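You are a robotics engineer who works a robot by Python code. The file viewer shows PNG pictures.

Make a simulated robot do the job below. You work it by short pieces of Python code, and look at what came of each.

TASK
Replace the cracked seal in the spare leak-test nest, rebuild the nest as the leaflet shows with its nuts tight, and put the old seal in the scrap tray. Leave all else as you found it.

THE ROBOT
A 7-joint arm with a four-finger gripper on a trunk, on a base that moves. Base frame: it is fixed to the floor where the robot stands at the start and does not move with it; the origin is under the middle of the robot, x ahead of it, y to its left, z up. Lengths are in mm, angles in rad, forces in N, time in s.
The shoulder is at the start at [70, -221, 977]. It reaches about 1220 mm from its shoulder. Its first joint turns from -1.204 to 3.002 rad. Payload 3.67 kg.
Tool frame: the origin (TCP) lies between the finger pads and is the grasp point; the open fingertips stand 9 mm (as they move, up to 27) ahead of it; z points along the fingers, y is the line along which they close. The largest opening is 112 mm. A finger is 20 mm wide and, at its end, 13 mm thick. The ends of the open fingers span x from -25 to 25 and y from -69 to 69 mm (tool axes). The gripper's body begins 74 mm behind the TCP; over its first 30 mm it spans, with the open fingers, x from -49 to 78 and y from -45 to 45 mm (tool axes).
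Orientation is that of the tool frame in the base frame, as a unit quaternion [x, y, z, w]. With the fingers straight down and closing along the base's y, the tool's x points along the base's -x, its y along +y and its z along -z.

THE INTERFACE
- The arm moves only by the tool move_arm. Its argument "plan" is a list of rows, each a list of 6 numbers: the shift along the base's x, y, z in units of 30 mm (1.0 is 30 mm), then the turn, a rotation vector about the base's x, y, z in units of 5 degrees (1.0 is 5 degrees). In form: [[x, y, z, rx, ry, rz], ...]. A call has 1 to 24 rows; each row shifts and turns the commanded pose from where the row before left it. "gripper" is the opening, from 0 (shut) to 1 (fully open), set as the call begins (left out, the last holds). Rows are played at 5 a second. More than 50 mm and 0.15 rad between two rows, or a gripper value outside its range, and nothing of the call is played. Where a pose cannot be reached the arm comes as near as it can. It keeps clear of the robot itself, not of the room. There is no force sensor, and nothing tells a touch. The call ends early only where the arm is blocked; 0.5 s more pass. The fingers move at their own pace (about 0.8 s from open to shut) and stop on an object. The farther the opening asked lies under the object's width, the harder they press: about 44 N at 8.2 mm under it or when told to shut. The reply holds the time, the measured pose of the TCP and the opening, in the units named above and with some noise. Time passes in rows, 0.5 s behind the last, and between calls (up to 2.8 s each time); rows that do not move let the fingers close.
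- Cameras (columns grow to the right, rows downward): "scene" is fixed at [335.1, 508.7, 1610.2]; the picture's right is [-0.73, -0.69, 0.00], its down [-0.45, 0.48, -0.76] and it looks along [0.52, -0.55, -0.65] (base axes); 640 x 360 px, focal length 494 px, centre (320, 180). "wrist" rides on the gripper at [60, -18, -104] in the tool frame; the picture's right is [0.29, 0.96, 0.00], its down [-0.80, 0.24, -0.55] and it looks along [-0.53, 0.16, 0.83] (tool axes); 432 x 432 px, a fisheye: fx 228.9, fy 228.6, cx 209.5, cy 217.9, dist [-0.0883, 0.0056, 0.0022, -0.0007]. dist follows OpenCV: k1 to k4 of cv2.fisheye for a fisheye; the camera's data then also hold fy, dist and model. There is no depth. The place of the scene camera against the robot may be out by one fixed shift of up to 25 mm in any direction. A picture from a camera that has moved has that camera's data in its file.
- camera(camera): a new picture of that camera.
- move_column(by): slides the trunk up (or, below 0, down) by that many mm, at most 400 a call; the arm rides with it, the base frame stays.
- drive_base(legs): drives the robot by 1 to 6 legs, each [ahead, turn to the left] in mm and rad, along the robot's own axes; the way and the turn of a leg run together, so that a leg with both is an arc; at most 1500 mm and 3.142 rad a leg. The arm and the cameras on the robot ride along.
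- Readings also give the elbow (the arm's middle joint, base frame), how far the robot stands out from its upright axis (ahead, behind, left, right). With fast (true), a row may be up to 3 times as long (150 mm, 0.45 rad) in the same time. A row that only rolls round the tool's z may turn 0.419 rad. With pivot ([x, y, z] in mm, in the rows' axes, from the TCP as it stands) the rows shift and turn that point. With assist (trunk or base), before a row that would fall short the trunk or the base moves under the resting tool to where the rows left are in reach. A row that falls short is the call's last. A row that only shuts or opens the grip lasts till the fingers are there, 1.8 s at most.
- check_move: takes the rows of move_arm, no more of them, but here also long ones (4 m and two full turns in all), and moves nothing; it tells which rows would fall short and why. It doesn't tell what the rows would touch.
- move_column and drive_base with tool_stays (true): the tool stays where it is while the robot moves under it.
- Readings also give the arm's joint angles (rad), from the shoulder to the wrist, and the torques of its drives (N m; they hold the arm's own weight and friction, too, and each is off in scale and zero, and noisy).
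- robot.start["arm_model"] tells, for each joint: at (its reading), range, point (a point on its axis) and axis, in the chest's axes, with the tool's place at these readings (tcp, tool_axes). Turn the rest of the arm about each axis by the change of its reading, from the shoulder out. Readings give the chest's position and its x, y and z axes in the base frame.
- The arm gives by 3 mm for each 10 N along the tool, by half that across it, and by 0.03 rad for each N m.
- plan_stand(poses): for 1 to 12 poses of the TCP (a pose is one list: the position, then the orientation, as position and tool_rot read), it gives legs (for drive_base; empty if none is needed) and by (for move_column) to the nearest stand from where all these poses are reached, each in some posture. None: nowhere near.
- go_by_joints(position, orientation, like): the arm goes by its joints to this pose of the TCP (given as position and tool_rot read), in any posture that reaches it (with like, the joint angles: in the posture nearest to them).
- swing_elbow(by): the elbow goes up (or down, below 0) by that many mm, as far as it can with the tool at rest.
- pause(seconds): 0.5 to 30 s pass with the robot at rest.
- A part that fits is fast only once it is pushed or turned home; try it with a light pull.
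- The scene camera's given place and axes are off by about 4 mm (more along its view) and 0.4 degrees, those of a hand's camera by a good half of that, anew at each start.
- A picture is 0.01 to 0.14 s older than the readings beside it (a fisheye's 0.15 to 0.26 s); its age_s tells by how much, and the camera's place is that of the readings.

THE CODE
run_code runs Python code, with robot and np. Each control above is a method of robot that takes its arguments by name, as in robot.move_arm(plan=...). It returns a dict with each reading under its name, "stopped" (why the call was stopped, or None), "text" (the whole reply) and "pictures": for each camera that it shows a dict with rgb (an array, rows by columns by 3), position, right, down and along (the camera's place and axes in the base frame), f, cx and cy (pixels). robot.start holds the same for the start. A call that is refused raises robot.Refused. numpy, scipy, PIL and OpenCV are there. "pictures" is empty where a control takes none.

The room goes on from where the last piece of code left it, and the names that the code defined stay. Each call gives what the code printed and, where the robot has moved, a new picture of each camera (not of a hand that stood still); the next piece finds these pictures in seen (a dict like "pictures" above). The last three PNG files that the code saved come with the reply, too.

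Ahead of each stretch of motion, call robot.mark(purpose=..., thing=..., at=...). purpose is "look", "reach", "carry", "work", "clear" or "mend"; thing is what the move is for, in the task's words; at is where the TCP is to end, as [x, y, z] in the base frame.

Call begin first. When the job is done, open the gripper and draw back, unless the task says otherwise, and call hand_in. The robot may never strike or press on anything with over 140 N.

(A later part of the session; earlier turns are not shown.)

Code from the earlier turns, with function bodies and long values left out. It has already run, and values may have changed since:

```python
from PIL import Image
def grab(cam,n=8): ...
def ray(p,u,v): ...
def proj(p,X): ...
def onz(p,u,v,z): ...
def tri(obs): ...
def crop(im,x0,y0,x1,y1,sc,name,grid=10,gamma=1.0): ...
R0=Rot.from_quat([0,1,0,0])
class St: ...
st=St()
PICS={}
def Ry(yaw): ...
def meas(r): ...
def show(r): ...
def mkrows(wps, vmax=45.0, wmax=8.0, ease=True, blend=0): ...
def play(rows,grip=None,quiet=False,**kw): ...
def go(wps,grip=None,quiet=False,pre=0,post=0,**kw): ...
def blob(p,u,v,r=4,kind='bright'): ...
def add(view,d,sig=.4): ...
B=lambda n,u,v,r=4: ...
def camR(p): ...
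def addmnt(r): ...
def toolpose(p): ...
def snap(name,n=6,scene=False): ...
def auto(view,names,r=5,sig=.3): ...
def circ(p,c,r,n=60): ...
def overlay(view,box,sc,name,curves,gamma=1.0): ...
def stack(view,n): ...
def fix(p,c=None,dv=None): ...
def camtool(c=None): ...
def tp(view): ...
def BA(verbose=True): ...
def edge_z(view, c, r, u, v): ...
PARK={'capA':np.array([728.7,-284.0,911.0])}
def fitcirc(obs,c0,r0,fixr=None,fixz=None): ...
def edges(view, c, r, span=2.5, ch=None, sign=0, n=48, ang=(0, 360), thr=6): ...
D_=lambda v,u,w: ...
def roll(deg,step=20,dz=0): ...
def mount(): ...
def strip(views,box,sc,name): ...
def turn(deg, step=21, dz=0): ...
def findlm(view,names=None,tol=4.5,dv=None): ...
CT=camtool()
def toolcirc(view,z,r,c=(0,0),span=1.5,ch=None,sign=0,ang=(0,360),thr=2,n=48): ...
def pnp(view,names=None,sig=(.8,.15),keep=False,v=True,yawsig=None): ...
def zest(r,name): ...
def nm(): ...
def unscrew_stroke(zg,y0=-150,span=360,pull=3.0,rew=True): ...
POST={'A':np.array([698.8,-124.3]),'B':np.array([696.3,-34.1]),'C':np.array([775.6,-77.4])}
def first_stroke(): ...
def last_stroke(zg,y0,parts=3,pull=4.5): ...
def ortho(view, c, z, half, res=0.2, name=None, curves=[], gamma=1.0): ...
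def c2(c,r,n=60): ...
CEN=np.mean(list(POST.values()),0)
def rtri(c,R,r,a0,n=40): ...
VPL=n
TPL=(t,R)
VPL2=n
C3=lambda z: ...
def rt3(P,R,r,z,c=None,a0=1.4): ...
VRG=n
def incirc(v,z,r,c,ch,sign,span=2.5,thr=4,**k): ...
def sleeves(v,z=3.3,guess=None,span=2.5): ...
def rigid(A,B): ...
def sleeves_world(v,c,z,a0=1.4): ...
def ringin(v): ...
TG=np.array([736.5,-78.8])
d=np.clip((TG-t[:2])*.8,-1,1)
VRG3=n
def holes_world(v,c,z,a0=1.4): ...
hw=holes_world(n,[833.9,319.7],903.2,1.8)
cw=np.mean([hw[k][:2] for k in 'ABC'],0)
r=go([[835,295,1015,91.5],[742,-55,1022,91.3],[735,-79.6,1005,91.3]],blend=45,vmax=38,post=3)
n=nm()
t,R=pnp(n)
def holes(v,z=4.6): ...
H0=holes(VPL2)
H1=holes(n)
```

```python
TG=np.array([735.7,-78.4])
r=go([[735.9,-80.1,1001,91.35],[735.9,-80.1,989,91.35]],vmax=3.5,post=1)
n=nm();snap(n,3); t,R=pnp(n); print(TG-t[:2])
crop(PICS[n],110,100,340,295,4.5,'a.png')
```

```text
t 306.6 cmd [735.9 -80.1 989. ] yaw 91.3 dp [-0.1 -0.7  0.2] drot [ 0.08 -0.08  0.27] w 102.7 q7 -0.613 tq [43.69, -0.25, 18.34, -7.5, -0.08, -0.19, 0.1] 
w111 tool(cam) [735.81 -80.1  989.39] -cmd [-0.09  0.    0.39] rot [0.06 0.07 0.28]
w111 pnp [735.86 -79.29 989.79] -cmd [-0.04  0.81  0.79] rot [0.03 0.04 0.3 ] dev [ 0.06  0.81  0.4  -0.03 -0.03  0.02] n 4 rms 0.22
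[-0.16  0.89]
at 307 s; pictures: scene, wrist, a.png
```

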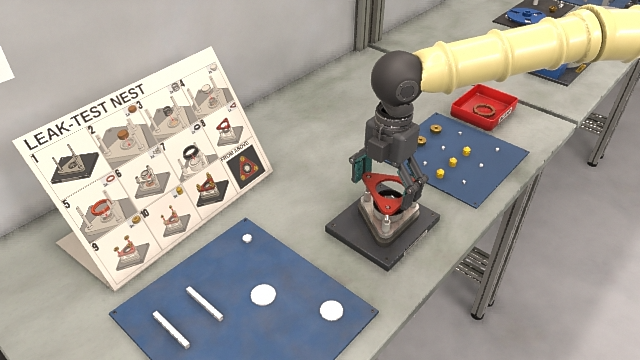

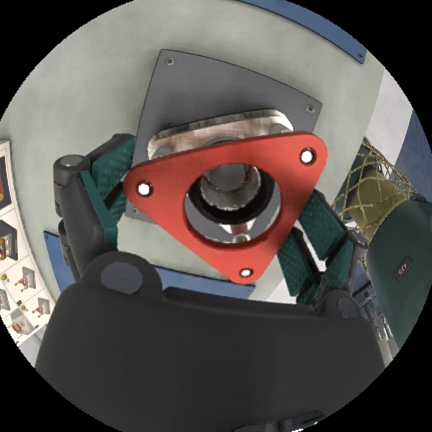

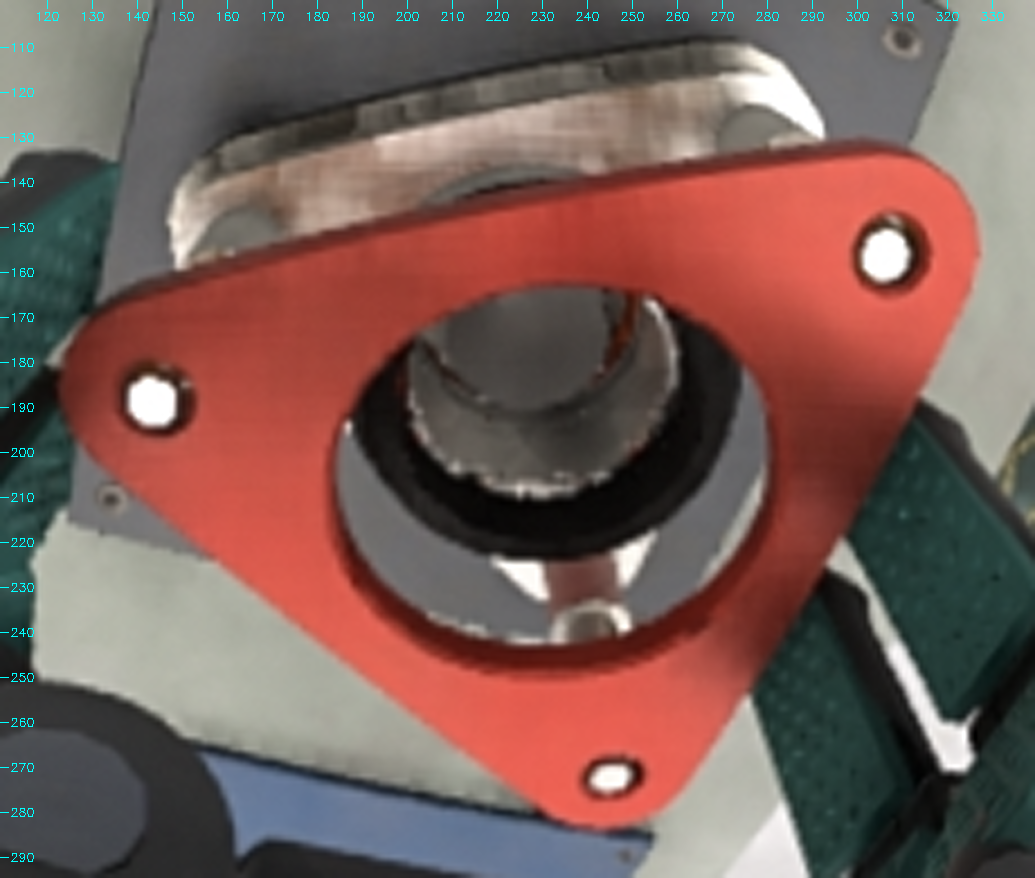

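```python
r=go([[735.6,-79.5,980,91.35],[735.6,-79.5,970,91.35]],vmax=7)
robot.mark(purpose='work',thing='red clamp plate',at=[735.7,-78.4,961])
r=go([735.6,-79.5,957.3,91.35],vmax=3.5,post=1)
n=nm();snap(n,scene=True); t,R=pnp(n); print(TG-t[:2])
strip([VPL,n],(110,100,340,295),3.1,'a.png'); strip(['S'+VPL,'S'+n],(345,170,425,250),8.5,'b.png')
```

```text
t 307.8 cmd [735.6 -79.5 970. ] yaw 91.3 dp [-0.3  1.3  0.3] drot [ 0.08 -0.08  0.27] w 102.7 q7 -0.6 tq [43.89, -1.57, 17.88, -6.37, 0.51, -0.21, 0.03] 
t 309.0 cmd [735.6 -79.5 957.3] yaw 91.3 dp [-0.8 -1.   4.5] drot [ 0.08 -0.08  0.27] w 102.7 q7 -0.599 tq [40.08, -1.85, 15.45, -5.3, -0.35, 0.52, 0.19] 
w112 tool(cam) [736.27 -78.39 960.66] -cmd [0.67 1.11 3.36] rot [ 0.06 -0.01  0.26]
w112 pnp [735.75 -78.61 960.87] -cmd [0.15 0.89 3.57] rot [0.05 0.01 0.3 ] dev [-0.52 -0.22  0.2  -0.01  0.02  0.03] n 2 rms 0.04
[-0.05  0.21]
at 309 s; pictures: scene, wrist, a.png, b.png
```

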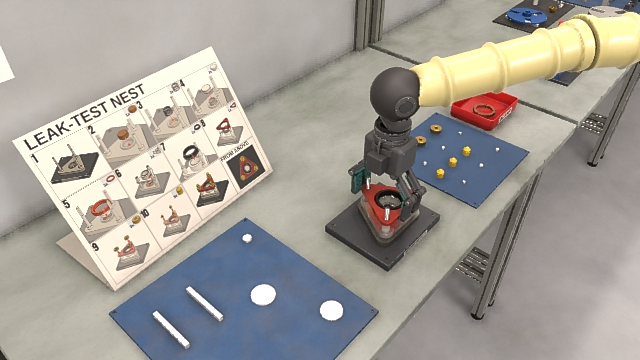

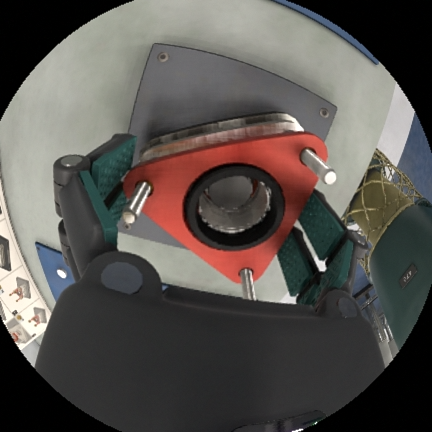

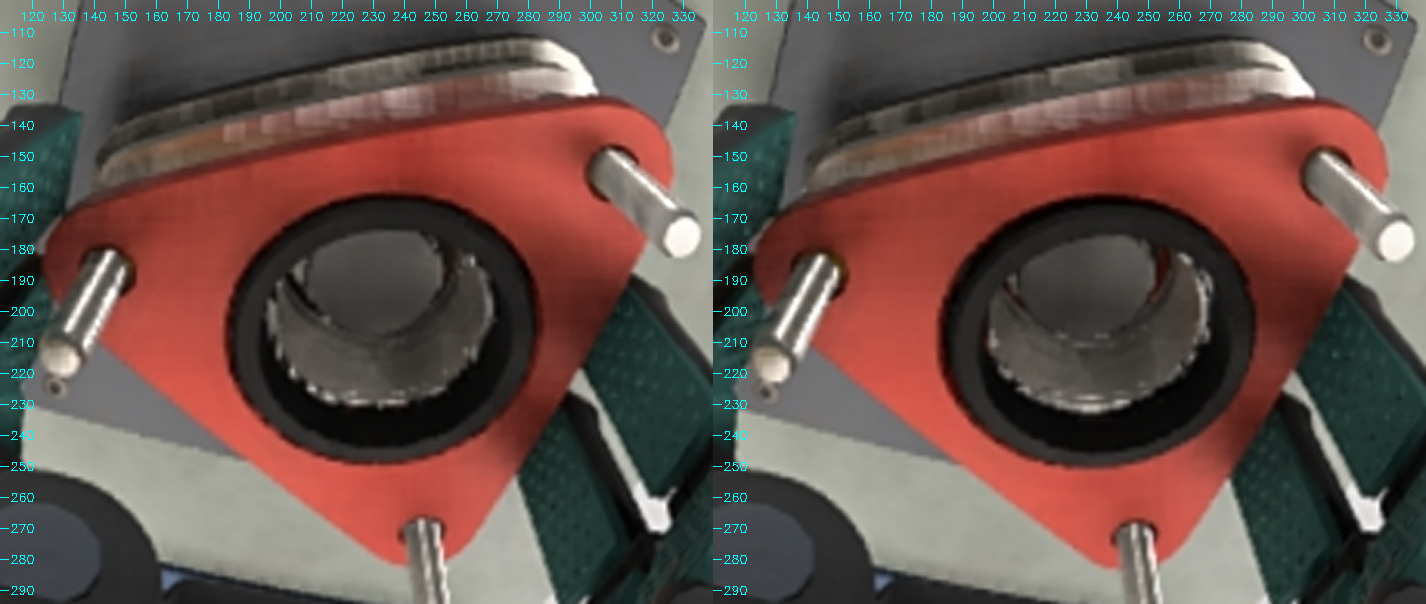

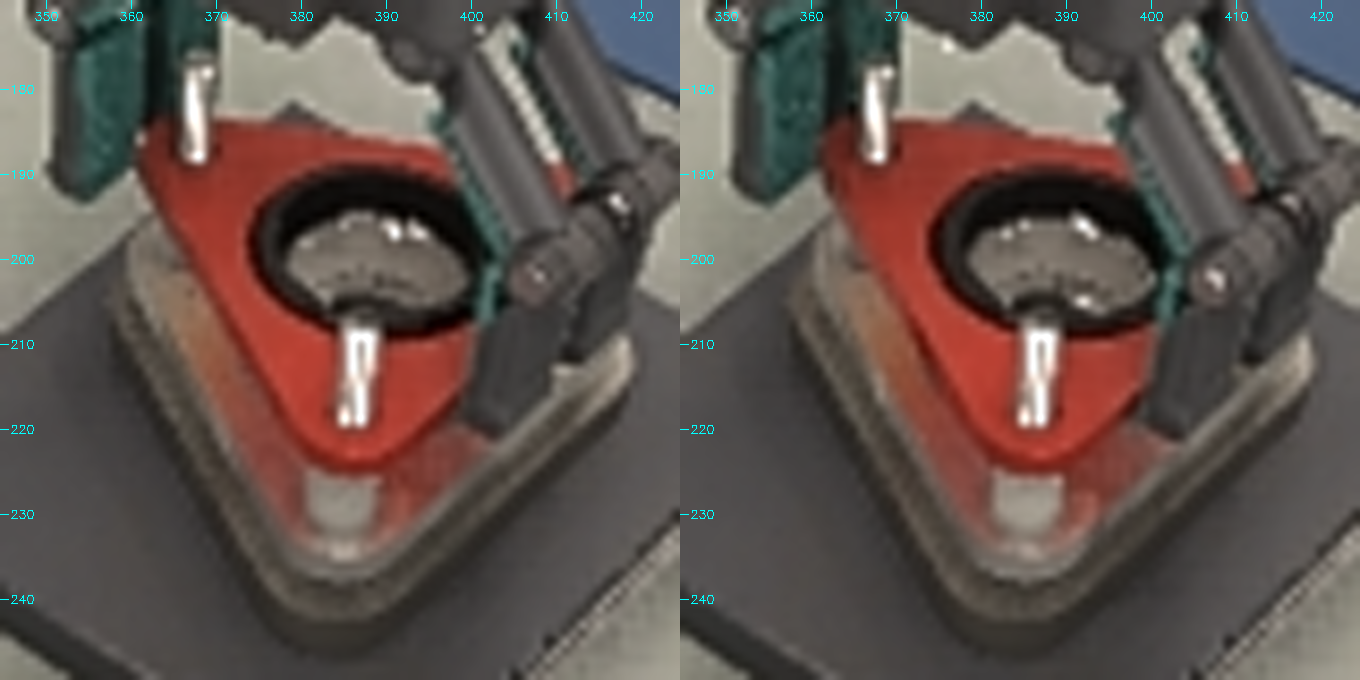

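```python
robot.mark(purpose='clear',thing='red clamp plate',at=[735.7,-78.4,1005])
r=play([[0,0,3/30,0,0,0],[0]*6]+mkrows([[st.p[0],st.p[1],st.p[2]+48,st.yaw]],vmax=20),grip=112)
n=nm();snap(n,3,scene=True); strip(['Sw58','S'+n],(345,170,425,250),8.5,'b.png')
print(PARK['nutA'],PARK['nutB'],PARK['nutC'])
robot.mark(purpose='reach',thing='nut',at=[833,-422.5,915])
r=go([[745,-110,1035,91],[825,-395,1020,91],[832.5,-424.3,940,91]],grip=40,blend=50,vmax=42,post=2)
n=nm();snap(n); t,R=pnp(n); print(n)
def nutpos(v,c,z=897.2):
    x,e=fitcirc([(v,edges(v,[*c[:2],z],4.4,3,ch=(1,0,0),sign=1,thr=8))],[*c[:2],z],4.4,fixz=z)
    x,e=fitcirc([(v,edges(v,[*x[:2],z],x[3],1.2,ch=(1,0,0),sign=1,thr=8))],[*x[:2],z],4.4,fixz=z)
    y,e=fitcirc([(v,edges(v,[*x[:2],z],13.6,1.5,ch=(1,0,-.5),sign=-1,thr=8))],[*x[:2],z],13.6,fixz=z)
    print('hole',x,'rim',y); return (x[:2]+y[:2])/2
c=nutpos(n,PARK['nutC']); print(c,c-t[:2])
ortho(n,c,897.2,30,.1,'a.png',[c2(c,13.6),c2(c,4.3,20)])
```

```text
t 310.6 cmd [ 735.6  -79.5 1008.3] yaw 91.3 dp [-1.1  0.1  0.9] drot [ 0.08 -0.08  0.27] w 111.9 q7 -0.62 tq [43.09, -2.5, 17.38, -8.41, 0.17, -0.03, -0.04] 
w113 tool(cam) [ 735.68  -78.95 1009.02] -cmd [0.08 0.55 0.72] rot [0.06 0.16 0.16]
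[ 833.74 -293.2   915.66] [ 832.4  -355.86  915.09] [ 833.29 -422.35  914.  ]
t 313.4 cmd [ 832.5 -424.3  940. ] yaw 91.0 dp [-1.7  0.1 -0.4] drot [0.08 0.08 0.13] w 39.5 q7 -1.154 tq [44.06, -11.95, 18.76, -4.46, 0.0, 0.08, 0.02] 
w114 tool(cam) [ 832.4  -424.12  940.14] -cmd [-0.1   0.18  0.14] rot [0.02 0.07 0.17]
w114 pnp [ 834.2  -424.3   938.63] -cmd [ 1.7   0.   -1.37] rot [ 0.02 -0.02 -0.02] dev [ 1.8  -0.18 -1.51 -0.   -0.09 -0.18] n 3 rms 0.22
w114
hole [ 833.75 -422.59  897.2     4.31] rim [ 833.84 -422.68  897.2    13.88]
[ 833.8  -422.64] [-0.4   1.66]
at 313 s; pictures: scene, wrist, b.png, a.png
```

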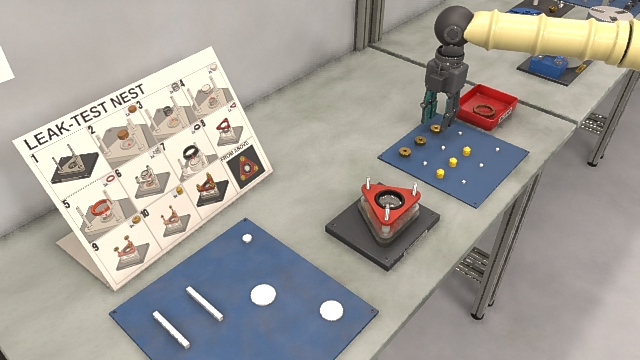

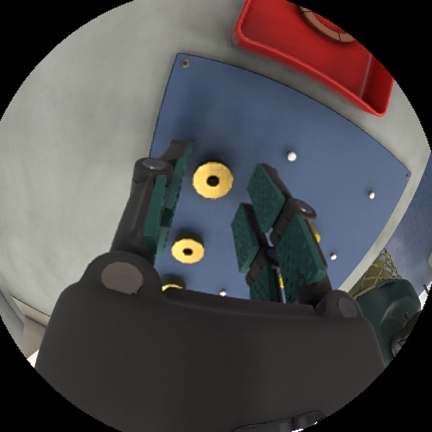

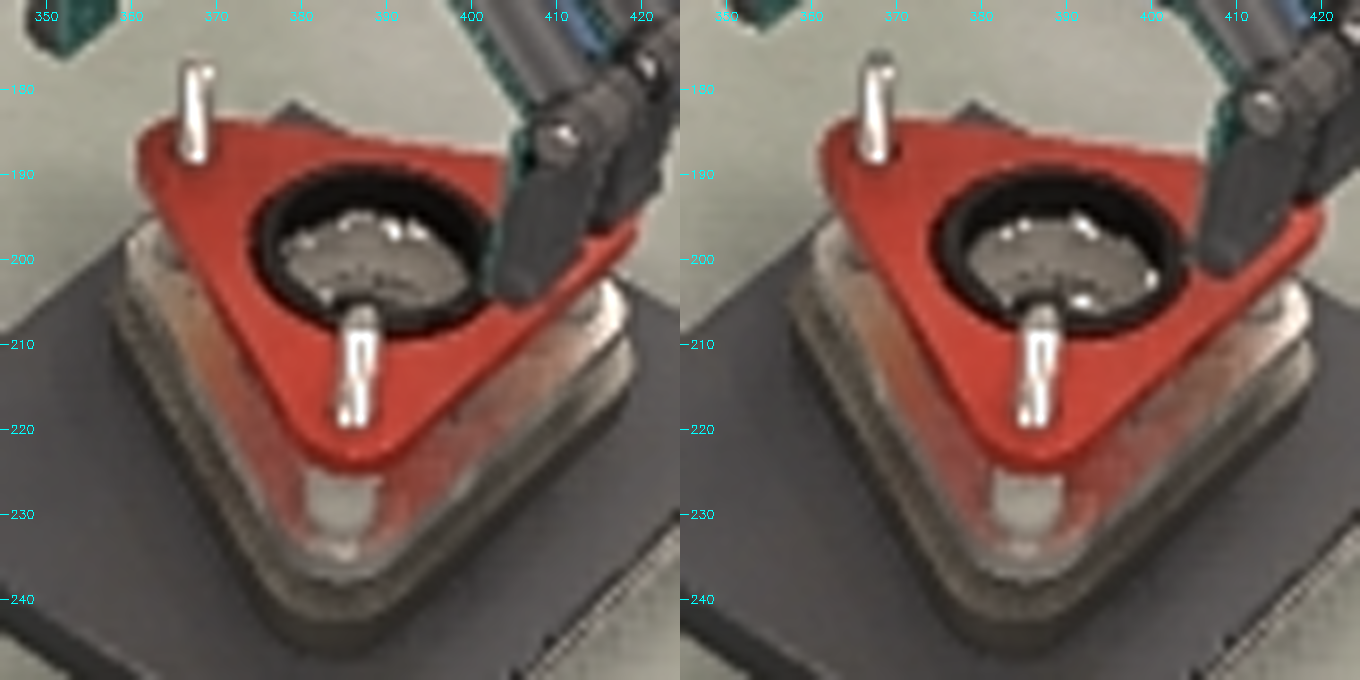

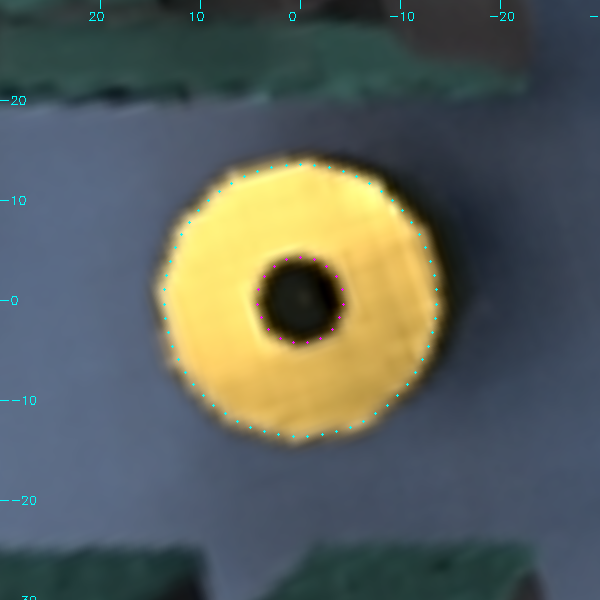

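```python
r=go([[832.1,-423.0,930,91],[832.1,-423.0,915.3,91]],vmax=10)
r=play([[0]*6]*3,grip=14)
n=nm();snap(n,3); assert 23<r['grip_width']<28
robot.mark(purpose='carry',thing='nut',at=[*POST['C'],993])
r=go([[832.1,-423,935,91]],vmax=13,quiet=True)
r=go([[826,-395,1025,105],[780,-105,1040,178],[775.0,-78.3,1022,185]],blend=45,vmax=40,wmax=8.4,post=3)
print(r['joint angles'],r['elbow'])
n=nm();snap(n,scene=True); t,R=pnp(n); print(n)
def nutin(v,z=18.5):
    x,m=toolcirc(v,z,4.3,(0,0),2,(1,0,0),1,thr=3); x,m=toolcirc(v,z,x[2],x[:2],1,(1,0,0),1,thr=3)
    y,m=toolcirc(v,z,13.6,(0,0),1.6,(1,0,-1),-1,ang=(140,220),thr=3)
    return x,y
for v in ['w34','w33','w48','w56',n]: print(v,nutin(v))
print('stud in tool',R.inv().apply(np.r_[POST['C'],984.4]-t))
P=fix(n)
overlay(n,(175,140,255,220),12,'a.png',[circ(P,[*POST['C'],984.4],3.3,20),circ(P,[*POST['C'],957.3],4,20),circ(CT,[0,0,18.5],4.3,20),circ(CT,[0,0,18.5],13.6,40)])
```

```text
t 314.4 cmd [ 832.1 -423.   915.3] yaw 91.0 dp [-0.8 -0.5  0.8] drot [0.08 0.08 0.13] w 39.5 q7 -1.145 tq [43.7, -11.62, 19.7, -4.82, 0.1, 0.12, 0.06] 
t 315.6 cmd [ 832.1 -423.   915.3] yaw 91.0 dp [-1.2 -0.4  1.3] drot [0.08 0.08 0.13] w 25.1 q7 -1.145 tq [43.47, -11.78, 18.5, -4.51, 0.11, 0.04, -0.05] 
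w115 tool(cam) [ 832.03 -422.38  916.83] -cmd [-0.07  0.62  1.53] rot [0.09 0.11 0.16]
t 319.8 cmd [ 775.   -78.3 1022. ] yaw 185.0 dp [-0.8  0.1  0.9] drot [-0.23 -0.01 -0.07] w 25.1 q7 -2.26 tq [47.84, -0.7, 18.89, -6.12, 0.06, -0.01, 0.04] 
[2.11, 0.527, 1.311, 1.548, -1.115, -1.613, -2.26] [475.7, -453.2, 1209.1]
w116 tool(cam) [ 774.47  -78.22 1022.09] -cmd [-0.53  0.08  0.09] rot [-0.19 -0.09  0.1 ]
w116 pnp [ 774.89  -77.56 1022.58] -cmd [-0.11  0.74  0.58] rot [-0.15 -0.06  0.1 ] dev [ 0.42  0.66  0.49  0.04  0.03 -0.  ] n 11 rms 0.22
w116
w34 (array([0.8 , 0.61, 4.57]), array([-0.12,  0.25, 13.69]))
w33 (array([-0.21,  0.6 ,  4.32]), array([ 0.29,  0.45, 14.34]))
w48 (array([-1.29,  0.55,  4.24]), array([ 2.09,  1.43, 17.34]))
w56 (array([-1.07,  0.68,  4.42]), array([-1.65,  0.24, 13.28]))
w116 (array([-0.22,  0.23,  4.53]), array([ 0.37,  0.48, 14.39]))
stud in tool [ 0.69 -0.2  38.18]
at 320 s; pictures: scene, wrist, a.png
```

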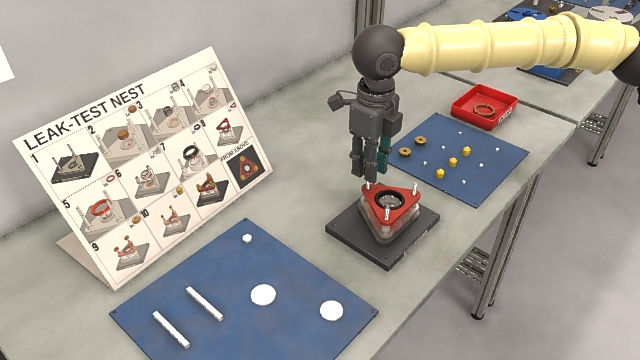

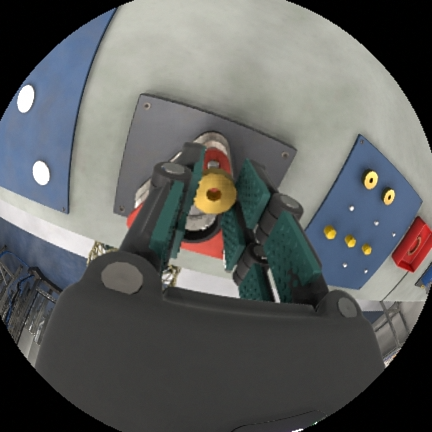

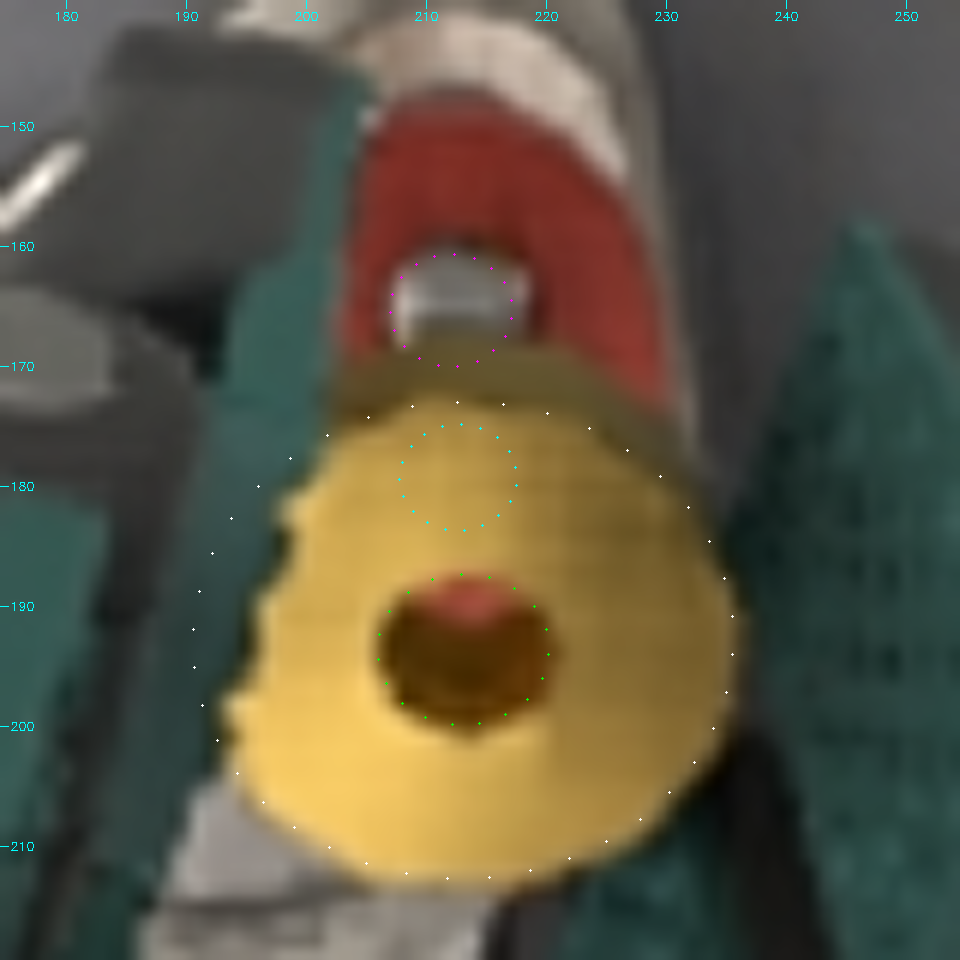

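```python
r=go([[775.8,-78.3,1018,185],[775.8,-78.3,1008.5,185]],vmax=3.5,post=1)
n=nm();snap(n,3); t,R=pnp(n); print('stud in tool',R.inv().apply(np.r_[POST['C'],984.4]-t))
crop(PICS[n],175,140,255,220,9,'a.png')
```

```text
t 321.1 cmd [ 775.8  -78.3 1008.5] yaw 185.0 dp [-1.  -0.6 -1.2] drot [-0.22 -0.12 -0.07] w 25.1 q7 -2.255 tq [47.06, -0.11, 19.65, -5.83, 0.32, -0.17, -0.03] 
w117 tool(cam) [ 774.84  -77.65 1009.56] -cmd [-0.96  0.65  1.06] rot [-0.25 -0.14  0.03]
w117 pnp [ 775.86  -77.52 1009.11] -cmd [0.06 0.78 0.61] rot [-0.13 -0.14  0.02] dev [ 1.02  0.12 -0.44  0.12 -0.   -0.01] n 11 rms 0.19
stud in tool [-0.31 -0.21 24.71]
at 321 s; pictures: scene, wrist, a.png
```

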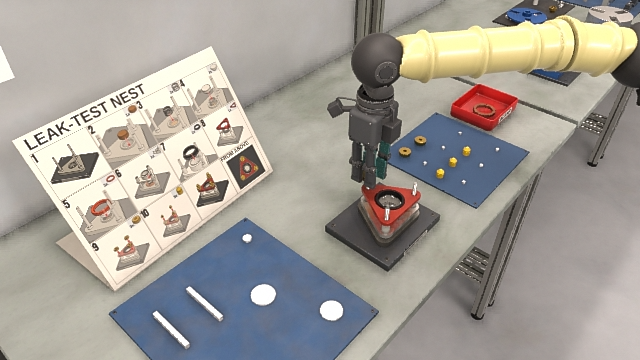

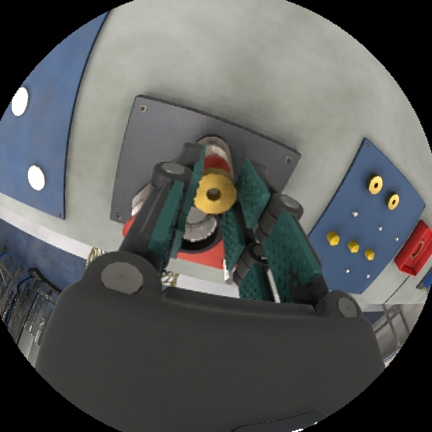

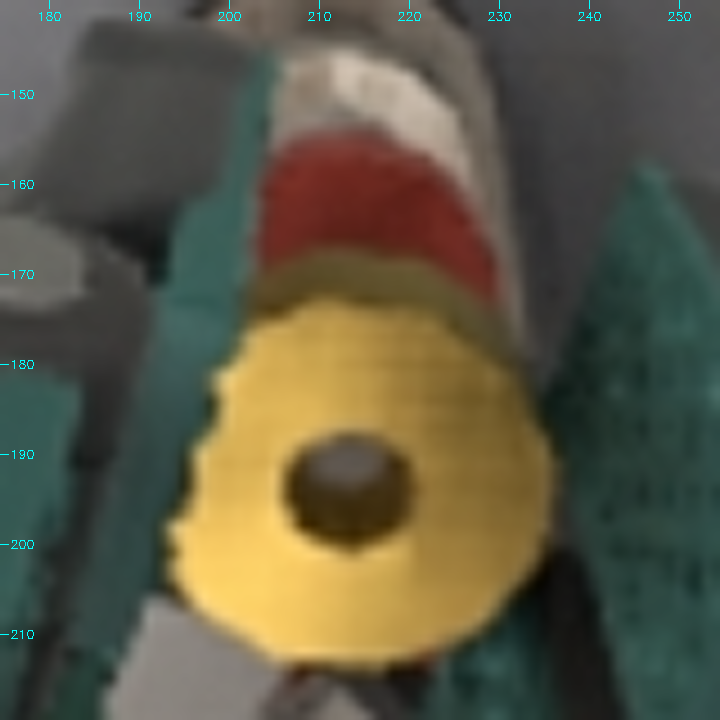

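```python
robot.mark(purpose='work',thing='nut',at=[*POST['C'],988])
r=go([775.3,-78.3,990.5,185],vmax=5,post=1)
n=nm();snap(n,3); t,R=pnp(n); vs=[n]
assert t[2]<996
def cw(deg,dz=0,grip=None,pre=0,step=23.5,post=0):
    rows=[[0]*6]*pre+([[0,0,dz/30,0,0,-1.6]]+roll(-(deg-8),step) if deg>8 else [[0,0,dz/30,0,0,-deg/5]])+[[0]*6]*post
    r=play(rows,grip=grip); n=nm(); snap(n,3); t,R=pnp(n,sig=(1.2,.2),yawsig=3); return r,n,t
r,n,t=cw(150,-.5,step=18); vs.append(n)
r,n,t=cw(180,-.6); vs.append(n)
strip(vs,(190,165,240,220),8,'a.png')
```

```text
t 322.4 cmd [775.3 -78.3 990.5] yaw 185.0 dp [-0.7  0.4  2.7] drot [-0.11 -0.12 -0.07] w 25.1 q7 -2.251 tq [43.5, -1.25, 16.7, -4.39, 0.34, 0.04, -0.07] 
w118 tool(cam) [775.65 -76.93 992.74] -cmd [0.35 1.37 2.24] rot [-0.11 -0.11 -0.03]
w118 pnp [775.46 -77.18 992.81] -cmd [0.16 1.12 2.31] rot [-0.   -0.11 -0.01] dev [-0.19 -0.25  0.08  0.11 -0.01  0.02] n 11 rms 0.21
t 324.6 cmd [775.3 -78.3 990. ] yaw 35.0 dp [0.2 2.1 2.5] drot [ 0.07 -0.22  0.17] w 25.1 q7 0.223 tq [40.88, -1.75, 14.9, -7.53, 0.75, 0.01, 0.01] 
w119 tool(cam) [776.93 -76.95 992.64] -cmd [1.63 1.35 2.64] rot [ 0.01 -0.19  0.25]
w119 pnp [776.21 -77.12 992.35] -cmd [0.91 1.18 2.35] rot [ 0.11 -0.08  3.67] dev [-0.72 -0.18 -0.28  0.09  0.1   3.42] n 5 rms 0.17
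t 326.9 cmd [775.3 -78.3 989.4] yaw -145.0 dp [-0.4  1.1  2.3] drot [ 0.18 -0.18  0.17] w 25.1 q7 2.843 tq [35.93, 6.48, 3.69, -10.95, 0.39, -0.44, -0.02] 
w120 tool(cam) [776.85 -77.11 991.22] -cmd [1.55 1.19 1.82] rot [ 0.02 -0.24  0.27]
w120 pnp [775.41 -77.16 991.5 ] -cmd [0.11 1.14 2.1 ] rot [ 0.08 -0.14  2.96] dev [-1.45 -0.05  0.28  0.05  0.1   2.69] n 3 rms 0.13
at 327 s; pictures: scene, wrist, a.png
```

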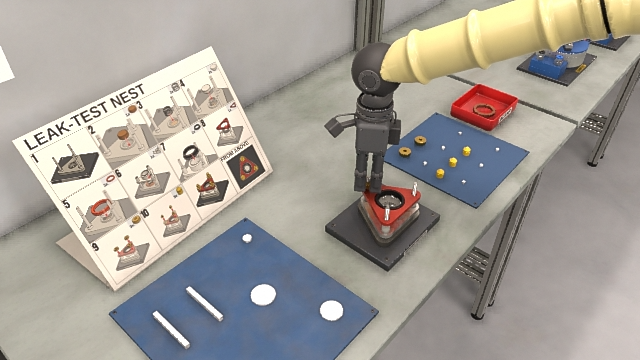

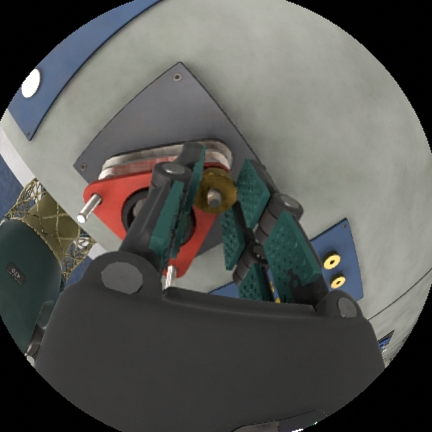

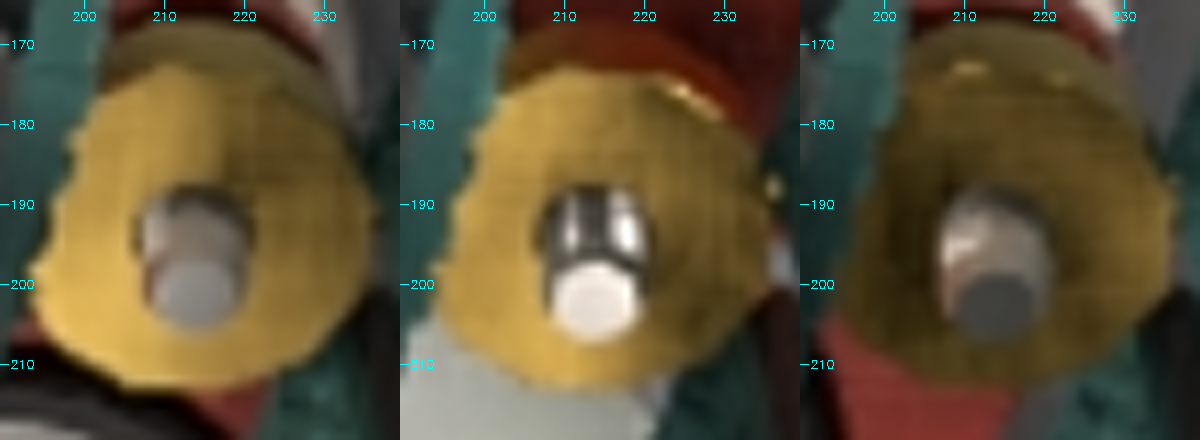

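```python
def rewind(y1,zg):
    return play([[0,0,(zg-st.p[2])/30,0,0,0]]+roll(y1-st.yaw,23.5),grip=36,quiet=True)
vs=[n]
for k in range(2):
    rewind(215,990.7-1.25*k)
    r,n,t=cw(360,-1.5,grip=14,pre=2); vs.append(n)
    if abs(r['joint torques'][6])>.3: break
strip(vs,(190,165,240,220),8,'a.png')
```

```text
t 335.2 cmd [775.3 -78.3 989.2] yaw -145.0 dp [-0.2  1.1 -0.6] drot [ 0.32 -0.26 -0.2 ] w 25.3 q7 2.815 tq [40.34, 7.64, 3.71, -13.52, 0.2, -0.65, -0.06] 
w121 tool(cam) [775.86 -77.74 988.86] -cmd [ 0.56  0.56 -0.34] rot [ 0.32 -0.23 -0.06]
w121 pnp [775.56 -77.42 989.21] -cmd [0.26 0.88 0.01] rot [ 0.35 -0.2   2.14] dev [-0.3   0.31  0.34  0.03  0.03  2.2 ] n 2 rms 0.02
t 343.6 cmd [775.3  -78.3  987.95] yaw -145.0 dp [-0.8   0.5   0.55] drot [ 0.03 -0.11 -0.2 ] w 25.2 q7 2.789 tq [39.81, 8.24, 2.44, -14.27, 0.2, -0.52, -0.16] 
w122 tool(cam) [775.32 -78.36 989.38] -cmd [ 0.02 -0.06  1.43] rot [ 0.05 -0.11 -0.3 ]
w122 pnp [775.37 -76.98 989.52] -cmd [0.07 1.32 1.57] rot [ 0.11 -0.11  1.78] dev [ 0.05  1.38  0.14  0.05 -0.    2.08] n 1 rms 0.05
at 344 s; pictures: scene, wrist, a.png
```

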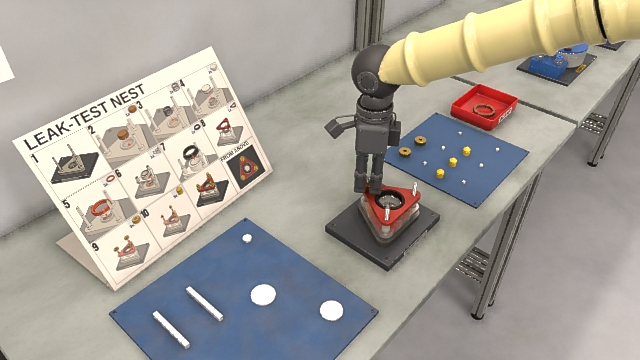

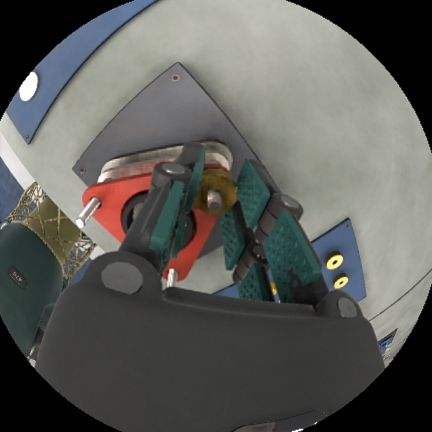

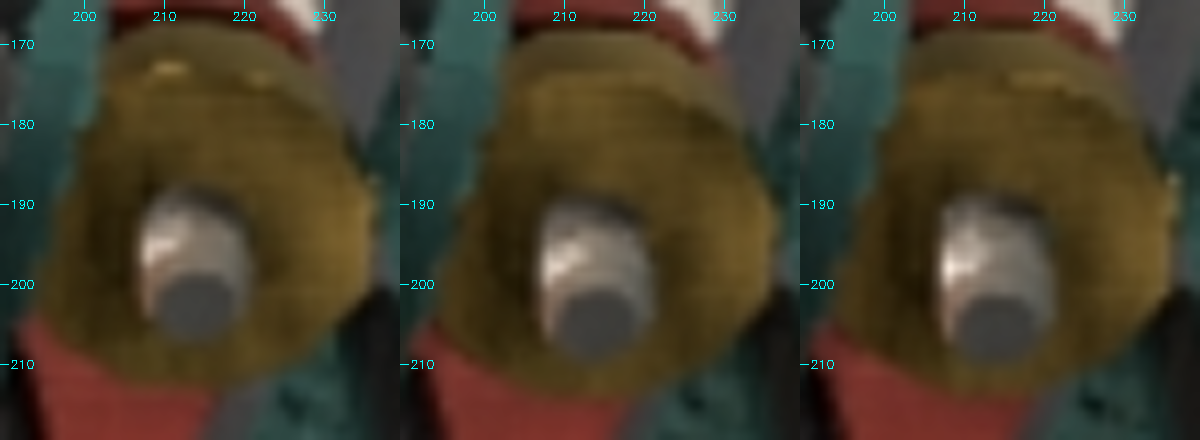

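```python
rewind(215,988.2)
r,n,t=cw(270,-1.1,grip=14,pre=2); vs=[n]
for k in range(2):
    if abs(r['joint torques'][6])>.35: break
    r,n,t=cw(45,-.15,step=13); vs.append(n)
strip(vs,(190,165,240,220),8,'a.png')
```

```text
t 351.4 cmd [775.3 -78.3 987.1] yaw -55.0 dp [0.6 0.1 1.2] drot [ 0.2  -0.11 -0.44] w 25.1 q7 1.541 tq [40.29, 2.66, 9.28, -10.59, 0.49, -0.48, -0.07] 
w123 tool(cam) [775.18 -78.46 987.95] -cmd [-0.12 -0.16  0.85] rot [ 0.22  0.   -0.4 ]
w123 pnp [775.9  -77.65 987.9 ] -cmd [0.6  0.65 0.8 ] rot [ 0.25 -0.07  1.75] dev [ 0.71  0.8  -0.05  0.03 -0.07  2.15] n 9 rms 0.18
t 352.7 cmd [775.3  -78.3  986.95] yaw -100.0 dp [0.5  0.1  1.25] drot [ 0.24 -0.1  -0.07] w 25.1 q7 2.152 tq [38.3, 5.7, 3.37, -12.22, -0.36, -0.05, 0.04] 
w124 tool(cam) [776.39 -77.81 988.04] -cmd [1.09 0.49 1.09] rot [ 0.35 -0.22 -0.06]
w124 pnp [776.7  -78.16 992.8 ] -cmd [1.4  0.14 5.85] rot [ 0.19 -0.11  2.73] dev [ 0.31 -0.35  4.76 -0.16  0.11  2.79] n 2 rms 0.10
t 353.8 cmd [775.3 -78.3 986.8] yaw -145.0 dp [0.5 0.  1.5] drot [ 0.4  -0.12 -0.09] w 25.1 q7 2.747 tq [37.72, 8.06, 1.16, -12.3, -0.1, -0.18, -0.04] 
w125 tool(cam) [776.25 -78.53 987.84] -cmd [ 0.95 -0.23  1.04] rot [ 0.18 -0.14  0.01]
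w125 pnp [775.31 -77.33 988.12] -cmd [0.01 0.97 1.32] rot [ 0.27 -0.08  2.55] dev [-0.95  1.2   0.28  0.08  0.05  2.53] n 3 rms 0.10
at 354 s; pictures: scene, wrist, a.png
```

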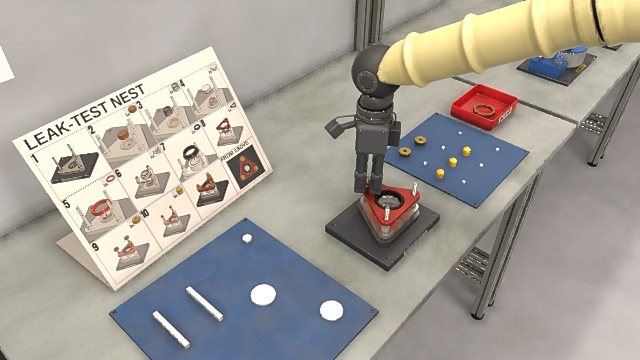

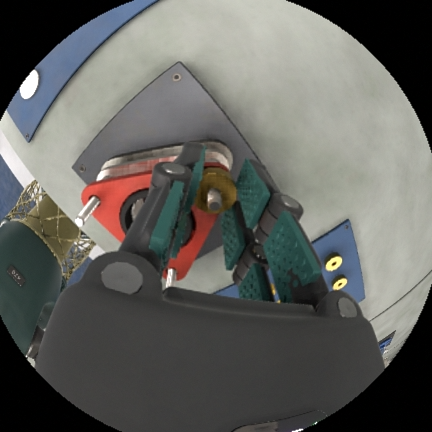

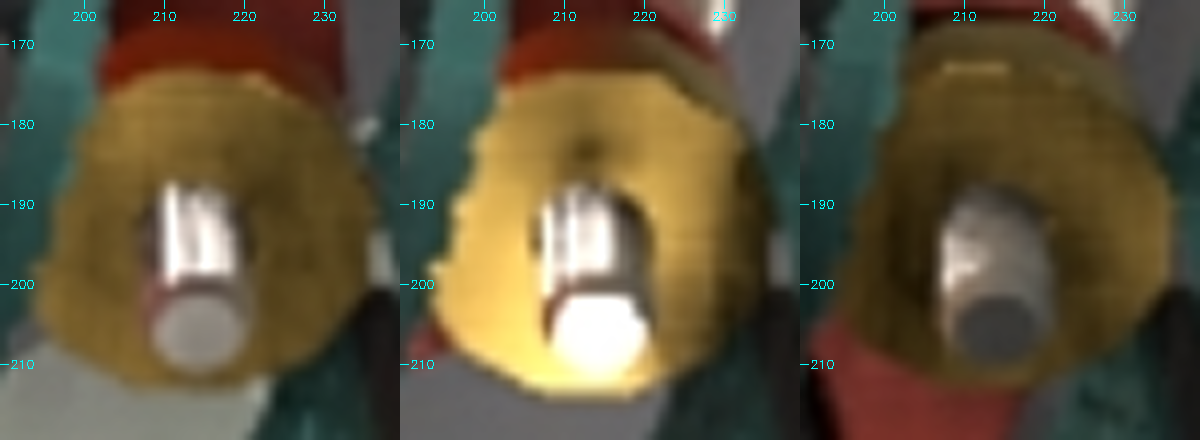

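```python
rewind(95,987.2)
r,n,t=cw(30,-.2,grip=14,pre=2,step=11); vs=[n]; tot=30
while abs(r['joint torques'][6])<.25 and tot<200:
    r,n,t=cw(20,-.05,step=12); vs.append(n); tot+=20
print(tot)
strip(vs[-4:],(190,165,240,220),7,'a.png')
```

```text
t 358.8 cmd [775.3 -78.3 987. ] yaw 65.0 dp [0.5 0.1 1.1] drot [ 0.32 -0.07  0.09] w 25.3 q7 -0.284 tq [41.82, -1.21, 14.62, -5.81, 1.07, -1.18, 0.07] 
w126 tool(cam) [775.76 -78.71 986.9 ] -cmd [ 0.46 -0.41 -0.1 ] rot [ 0.17 -0.09  0.06]
w126 pnp [775.89 -77.11 987.68] -cmd [0.59 1.19 0.68] rot [ 0.26 -0.16  0.68] dev [ 0.13  1.6   0.78  0.09 -0.07  0.62] n 3 rms 0.29
t 359.6 cmd [775.3  -78.3  986.95] yaw 45.0 dp [0.6  0.1  1.35] drot [0.12 0.3  0.18] w 25.3 q7 0.031 tq [43.02, 0.97, 14.19, -8.28, 0.39, -0.91, 0.12] 
w127 tool(cam) [777.13 -77.91 988.3 ] -cmd [1.83 0.39 1.35] rot [0.06 0.11 0.28]
w127 pnp [776.22 -77.34 987.98] -cmd [0.92 0.96 1.03] rot [0.08 0.16 2.85] dev [-0.91  0.57 -0.32  0.02  0.05  2.57] n 5 rms 0.13
t 360.4 cmd [775.3 -78.3 986.9] yaw 25.0 dp [0.5 0.1 1.4] drot [ 0.25 -0.06  1.35] w 25.3 q7 0.33 tq [41.21, 0.22, 12.78, -7.26, 0.74, -0.89, 0.43] 
w128 tool(cam) [775.24 -78.41 988.18] -cmd [-0.06 -0.11  1.28] rot [ 0.19 -0.05  1.44]
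w128 pnp [776.36 -77.56 987.72] -cmd [1.06 0.74 0.82] rot [ 0.24 -0.12  0.71] dev [ 1.13  0.85 -0.46  0.05 -0.07 -0.72] n 1 rms 0.07
70
at 360 s; pictures: scene, wrist, a.png
```

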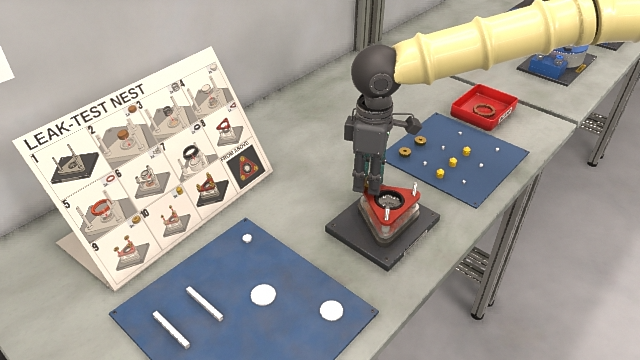

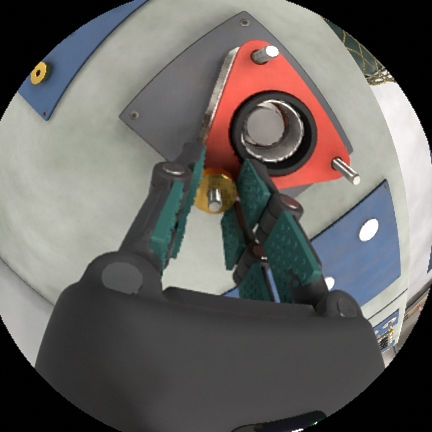

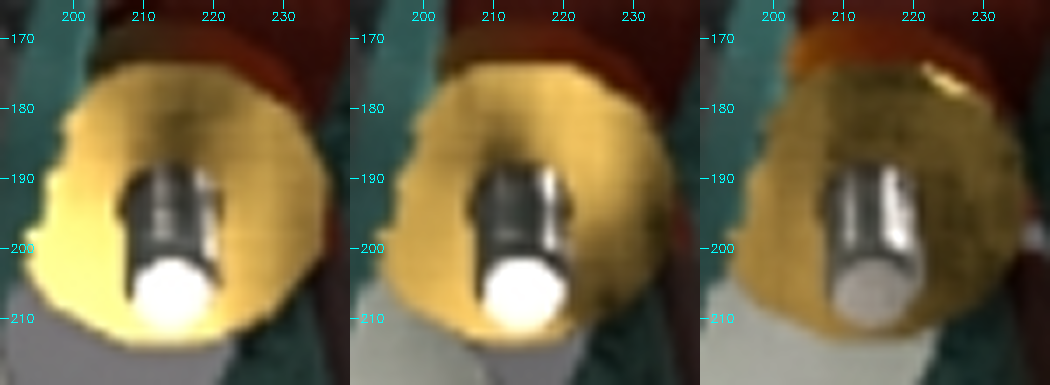

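```python
r,n,t=cw(8,0); vs=[vs[-1],n]
if abs(r['joint torques'][6])<.85:
    r,n,t=cw(8,0); vs.append(n)
strip(vs[-4:],(190,165,240,220),8,'a.png')
```

```text
t 360.9 cmd [775.3 -78.3 986.9] yaw 17.0 dp [0.6 0.1 1.5] drot [ 0.24 -0.08  1.3 ] w 25.4 q7 0.45 tq [40.7, 0.57, 12.36, -7.43, 0.97, -1.26, 0.75] 
w129 tool(cam) [777.02 -77.64 988.39] -cmd [1.72 0.66 1.49] rot [0.26 0.08 1.32]
w129 pnp [776.79 -77.44 987.93] -cmd [1.49 0.86 1.03] rot [0.37 0.11 2.79] dev [-0.24  0.2  -0.45  0.11  0.02  1.47] n 6 rms 0.14
t 361.5 cmd [775.3 -78.3 986.9] yaw 9.0 dp [0.5 0.2 1.4] drot [ 0.02 -0.23  1.78] w 25.4 q7 0.571 tq [41.84, -0.7, 11.65, -9.25, 0.48, -0.37, 0.86] 
w130 tool(cam) [776.91 -77.06 988.55] -cmd [1.61 1.24 1.65] rot [ 0.16 -0.18  1.76]
w130 pnp [776.18 -77.31 988.01] -cmd [0.88 0.99 1.11] rot [ 0.27 -0.06  5.32] dev [-0.73 -0.25 -0.55  0.11  0.11  3.56] n 7 rms 0.17
at 361 s; pictures: scene, wrist, a.png
```

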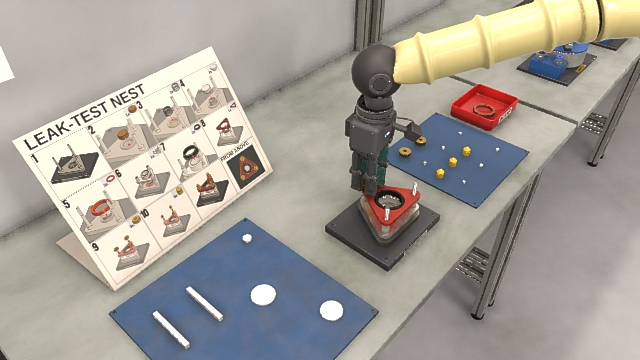

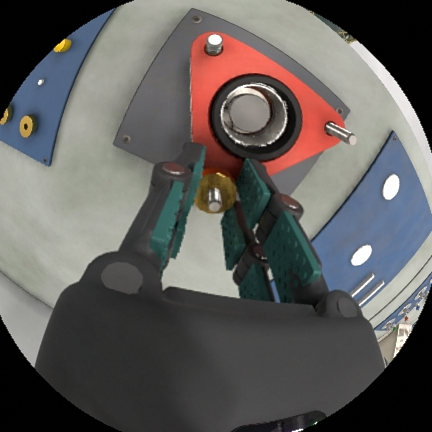

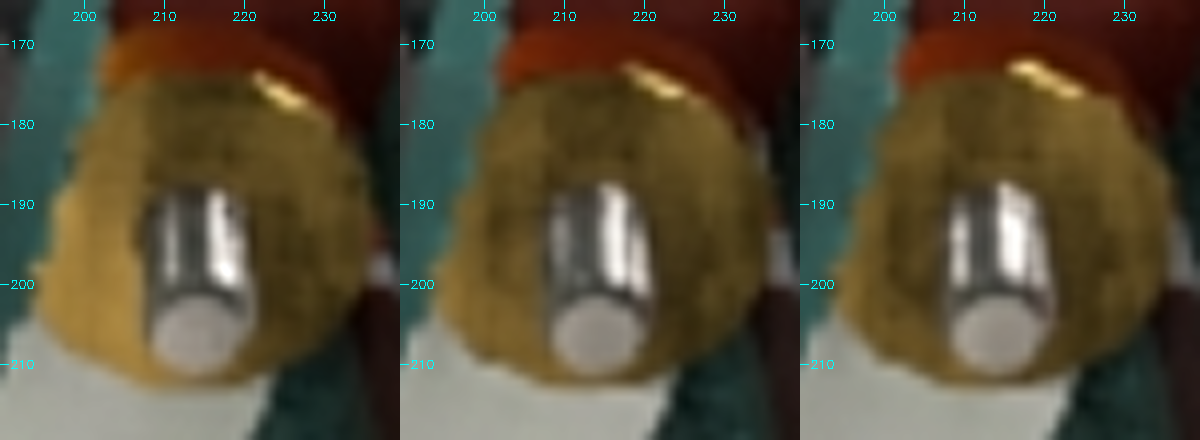

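```python
def phase(v,c,z=969.5):
    P=fix(v); t,R=tp(v); yw=PICS[v]['yaw']
    from scipy.ndimage import map_coordinates
    g=PICS[v]['rgb'].astype(float)@np.array([.5,.5,-1]); A=[];Rr=[]
    for a in np.r_[np.linspace(135,232,50)]:
        aw=np.radians(yw+180-a); rs=np.linspace(12,15.5,71)
        uv=proj(P,np.c_[c[0]+rs*np.cos(aw),c[1]+rs*np.sin(aw),z+0*rs]); y=map_coordinates(g,[uv[:,1],uv[:,0]],order=3)
        d=-np.gradient(y); w=np.clip(d-.5*d.max(),0,None); A.append(aw); Rr.append((w*rs).sum()/w.sum())
    A=np.array(A);Rr=np.array(Rr); M=np.c_[np.ones_like(A),np.cos(A),np.sin(A),np.cos(12*A),np.sin(12*A)]
    x=np.linalg.lstsq(M,Rr,rcond=None)[0]; return round(np.degrees(np.arctan2(x[4],x[3]))/12%30,1),round(np.hypot(x[3],x[4]),2)
for v in ['w126','w127','w128','w129','w130']:
    t,R=pnp(v,sig=(1.2,.2),yawsig=3,v=False); print(v,PICS[v]['yaw'],(R*R0.inv()).as_rotvec(degrees=True)[2].round(1),phase(v,POST['C']))
for v,pts in [('w128',[(221,173.5),(228,178)]),('w129',[(217.5,172.3),(224.5,176)]),('w130',[(215.5,172),(224,176)])]:
    print(v,[np.degrees(np.arctan2(*(onz(fix(v),a,b,969.5)[:2]-POST['C'])[::-1])).round(1) for a,b in pts])
Image.fromarray(np.concatenate([ortho(v,POST['C'],969.5,18,.1) for v in ['w127','w128','w129','w130']],1)).save('a.png')
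```

```text
w126 64.99999999999997 65.7 (np.float64(2.4), np.float64(0.11))
w127 44.99999999999997 47.9 (np.float64(13.8), np.float64(0.11))
w128 24.99999999999997 25.7 (np.float64(24.7), np.float64(0.11))
w129 16.99999999999997 19.8 (np.float64(11.5), np.float64(0.06))
w130 8.999999999999972 14.3 (np.float64(29.6), np.float64(0.1))
w128 [np.float64(-154.0), np.float64(-175.8)]
w129 [np.float64(-151.1), np.float64(-172.0)]
w130 [np.float64(-153.5), np.float64(-177.4)]
at 361 s; pictures: a.png
```

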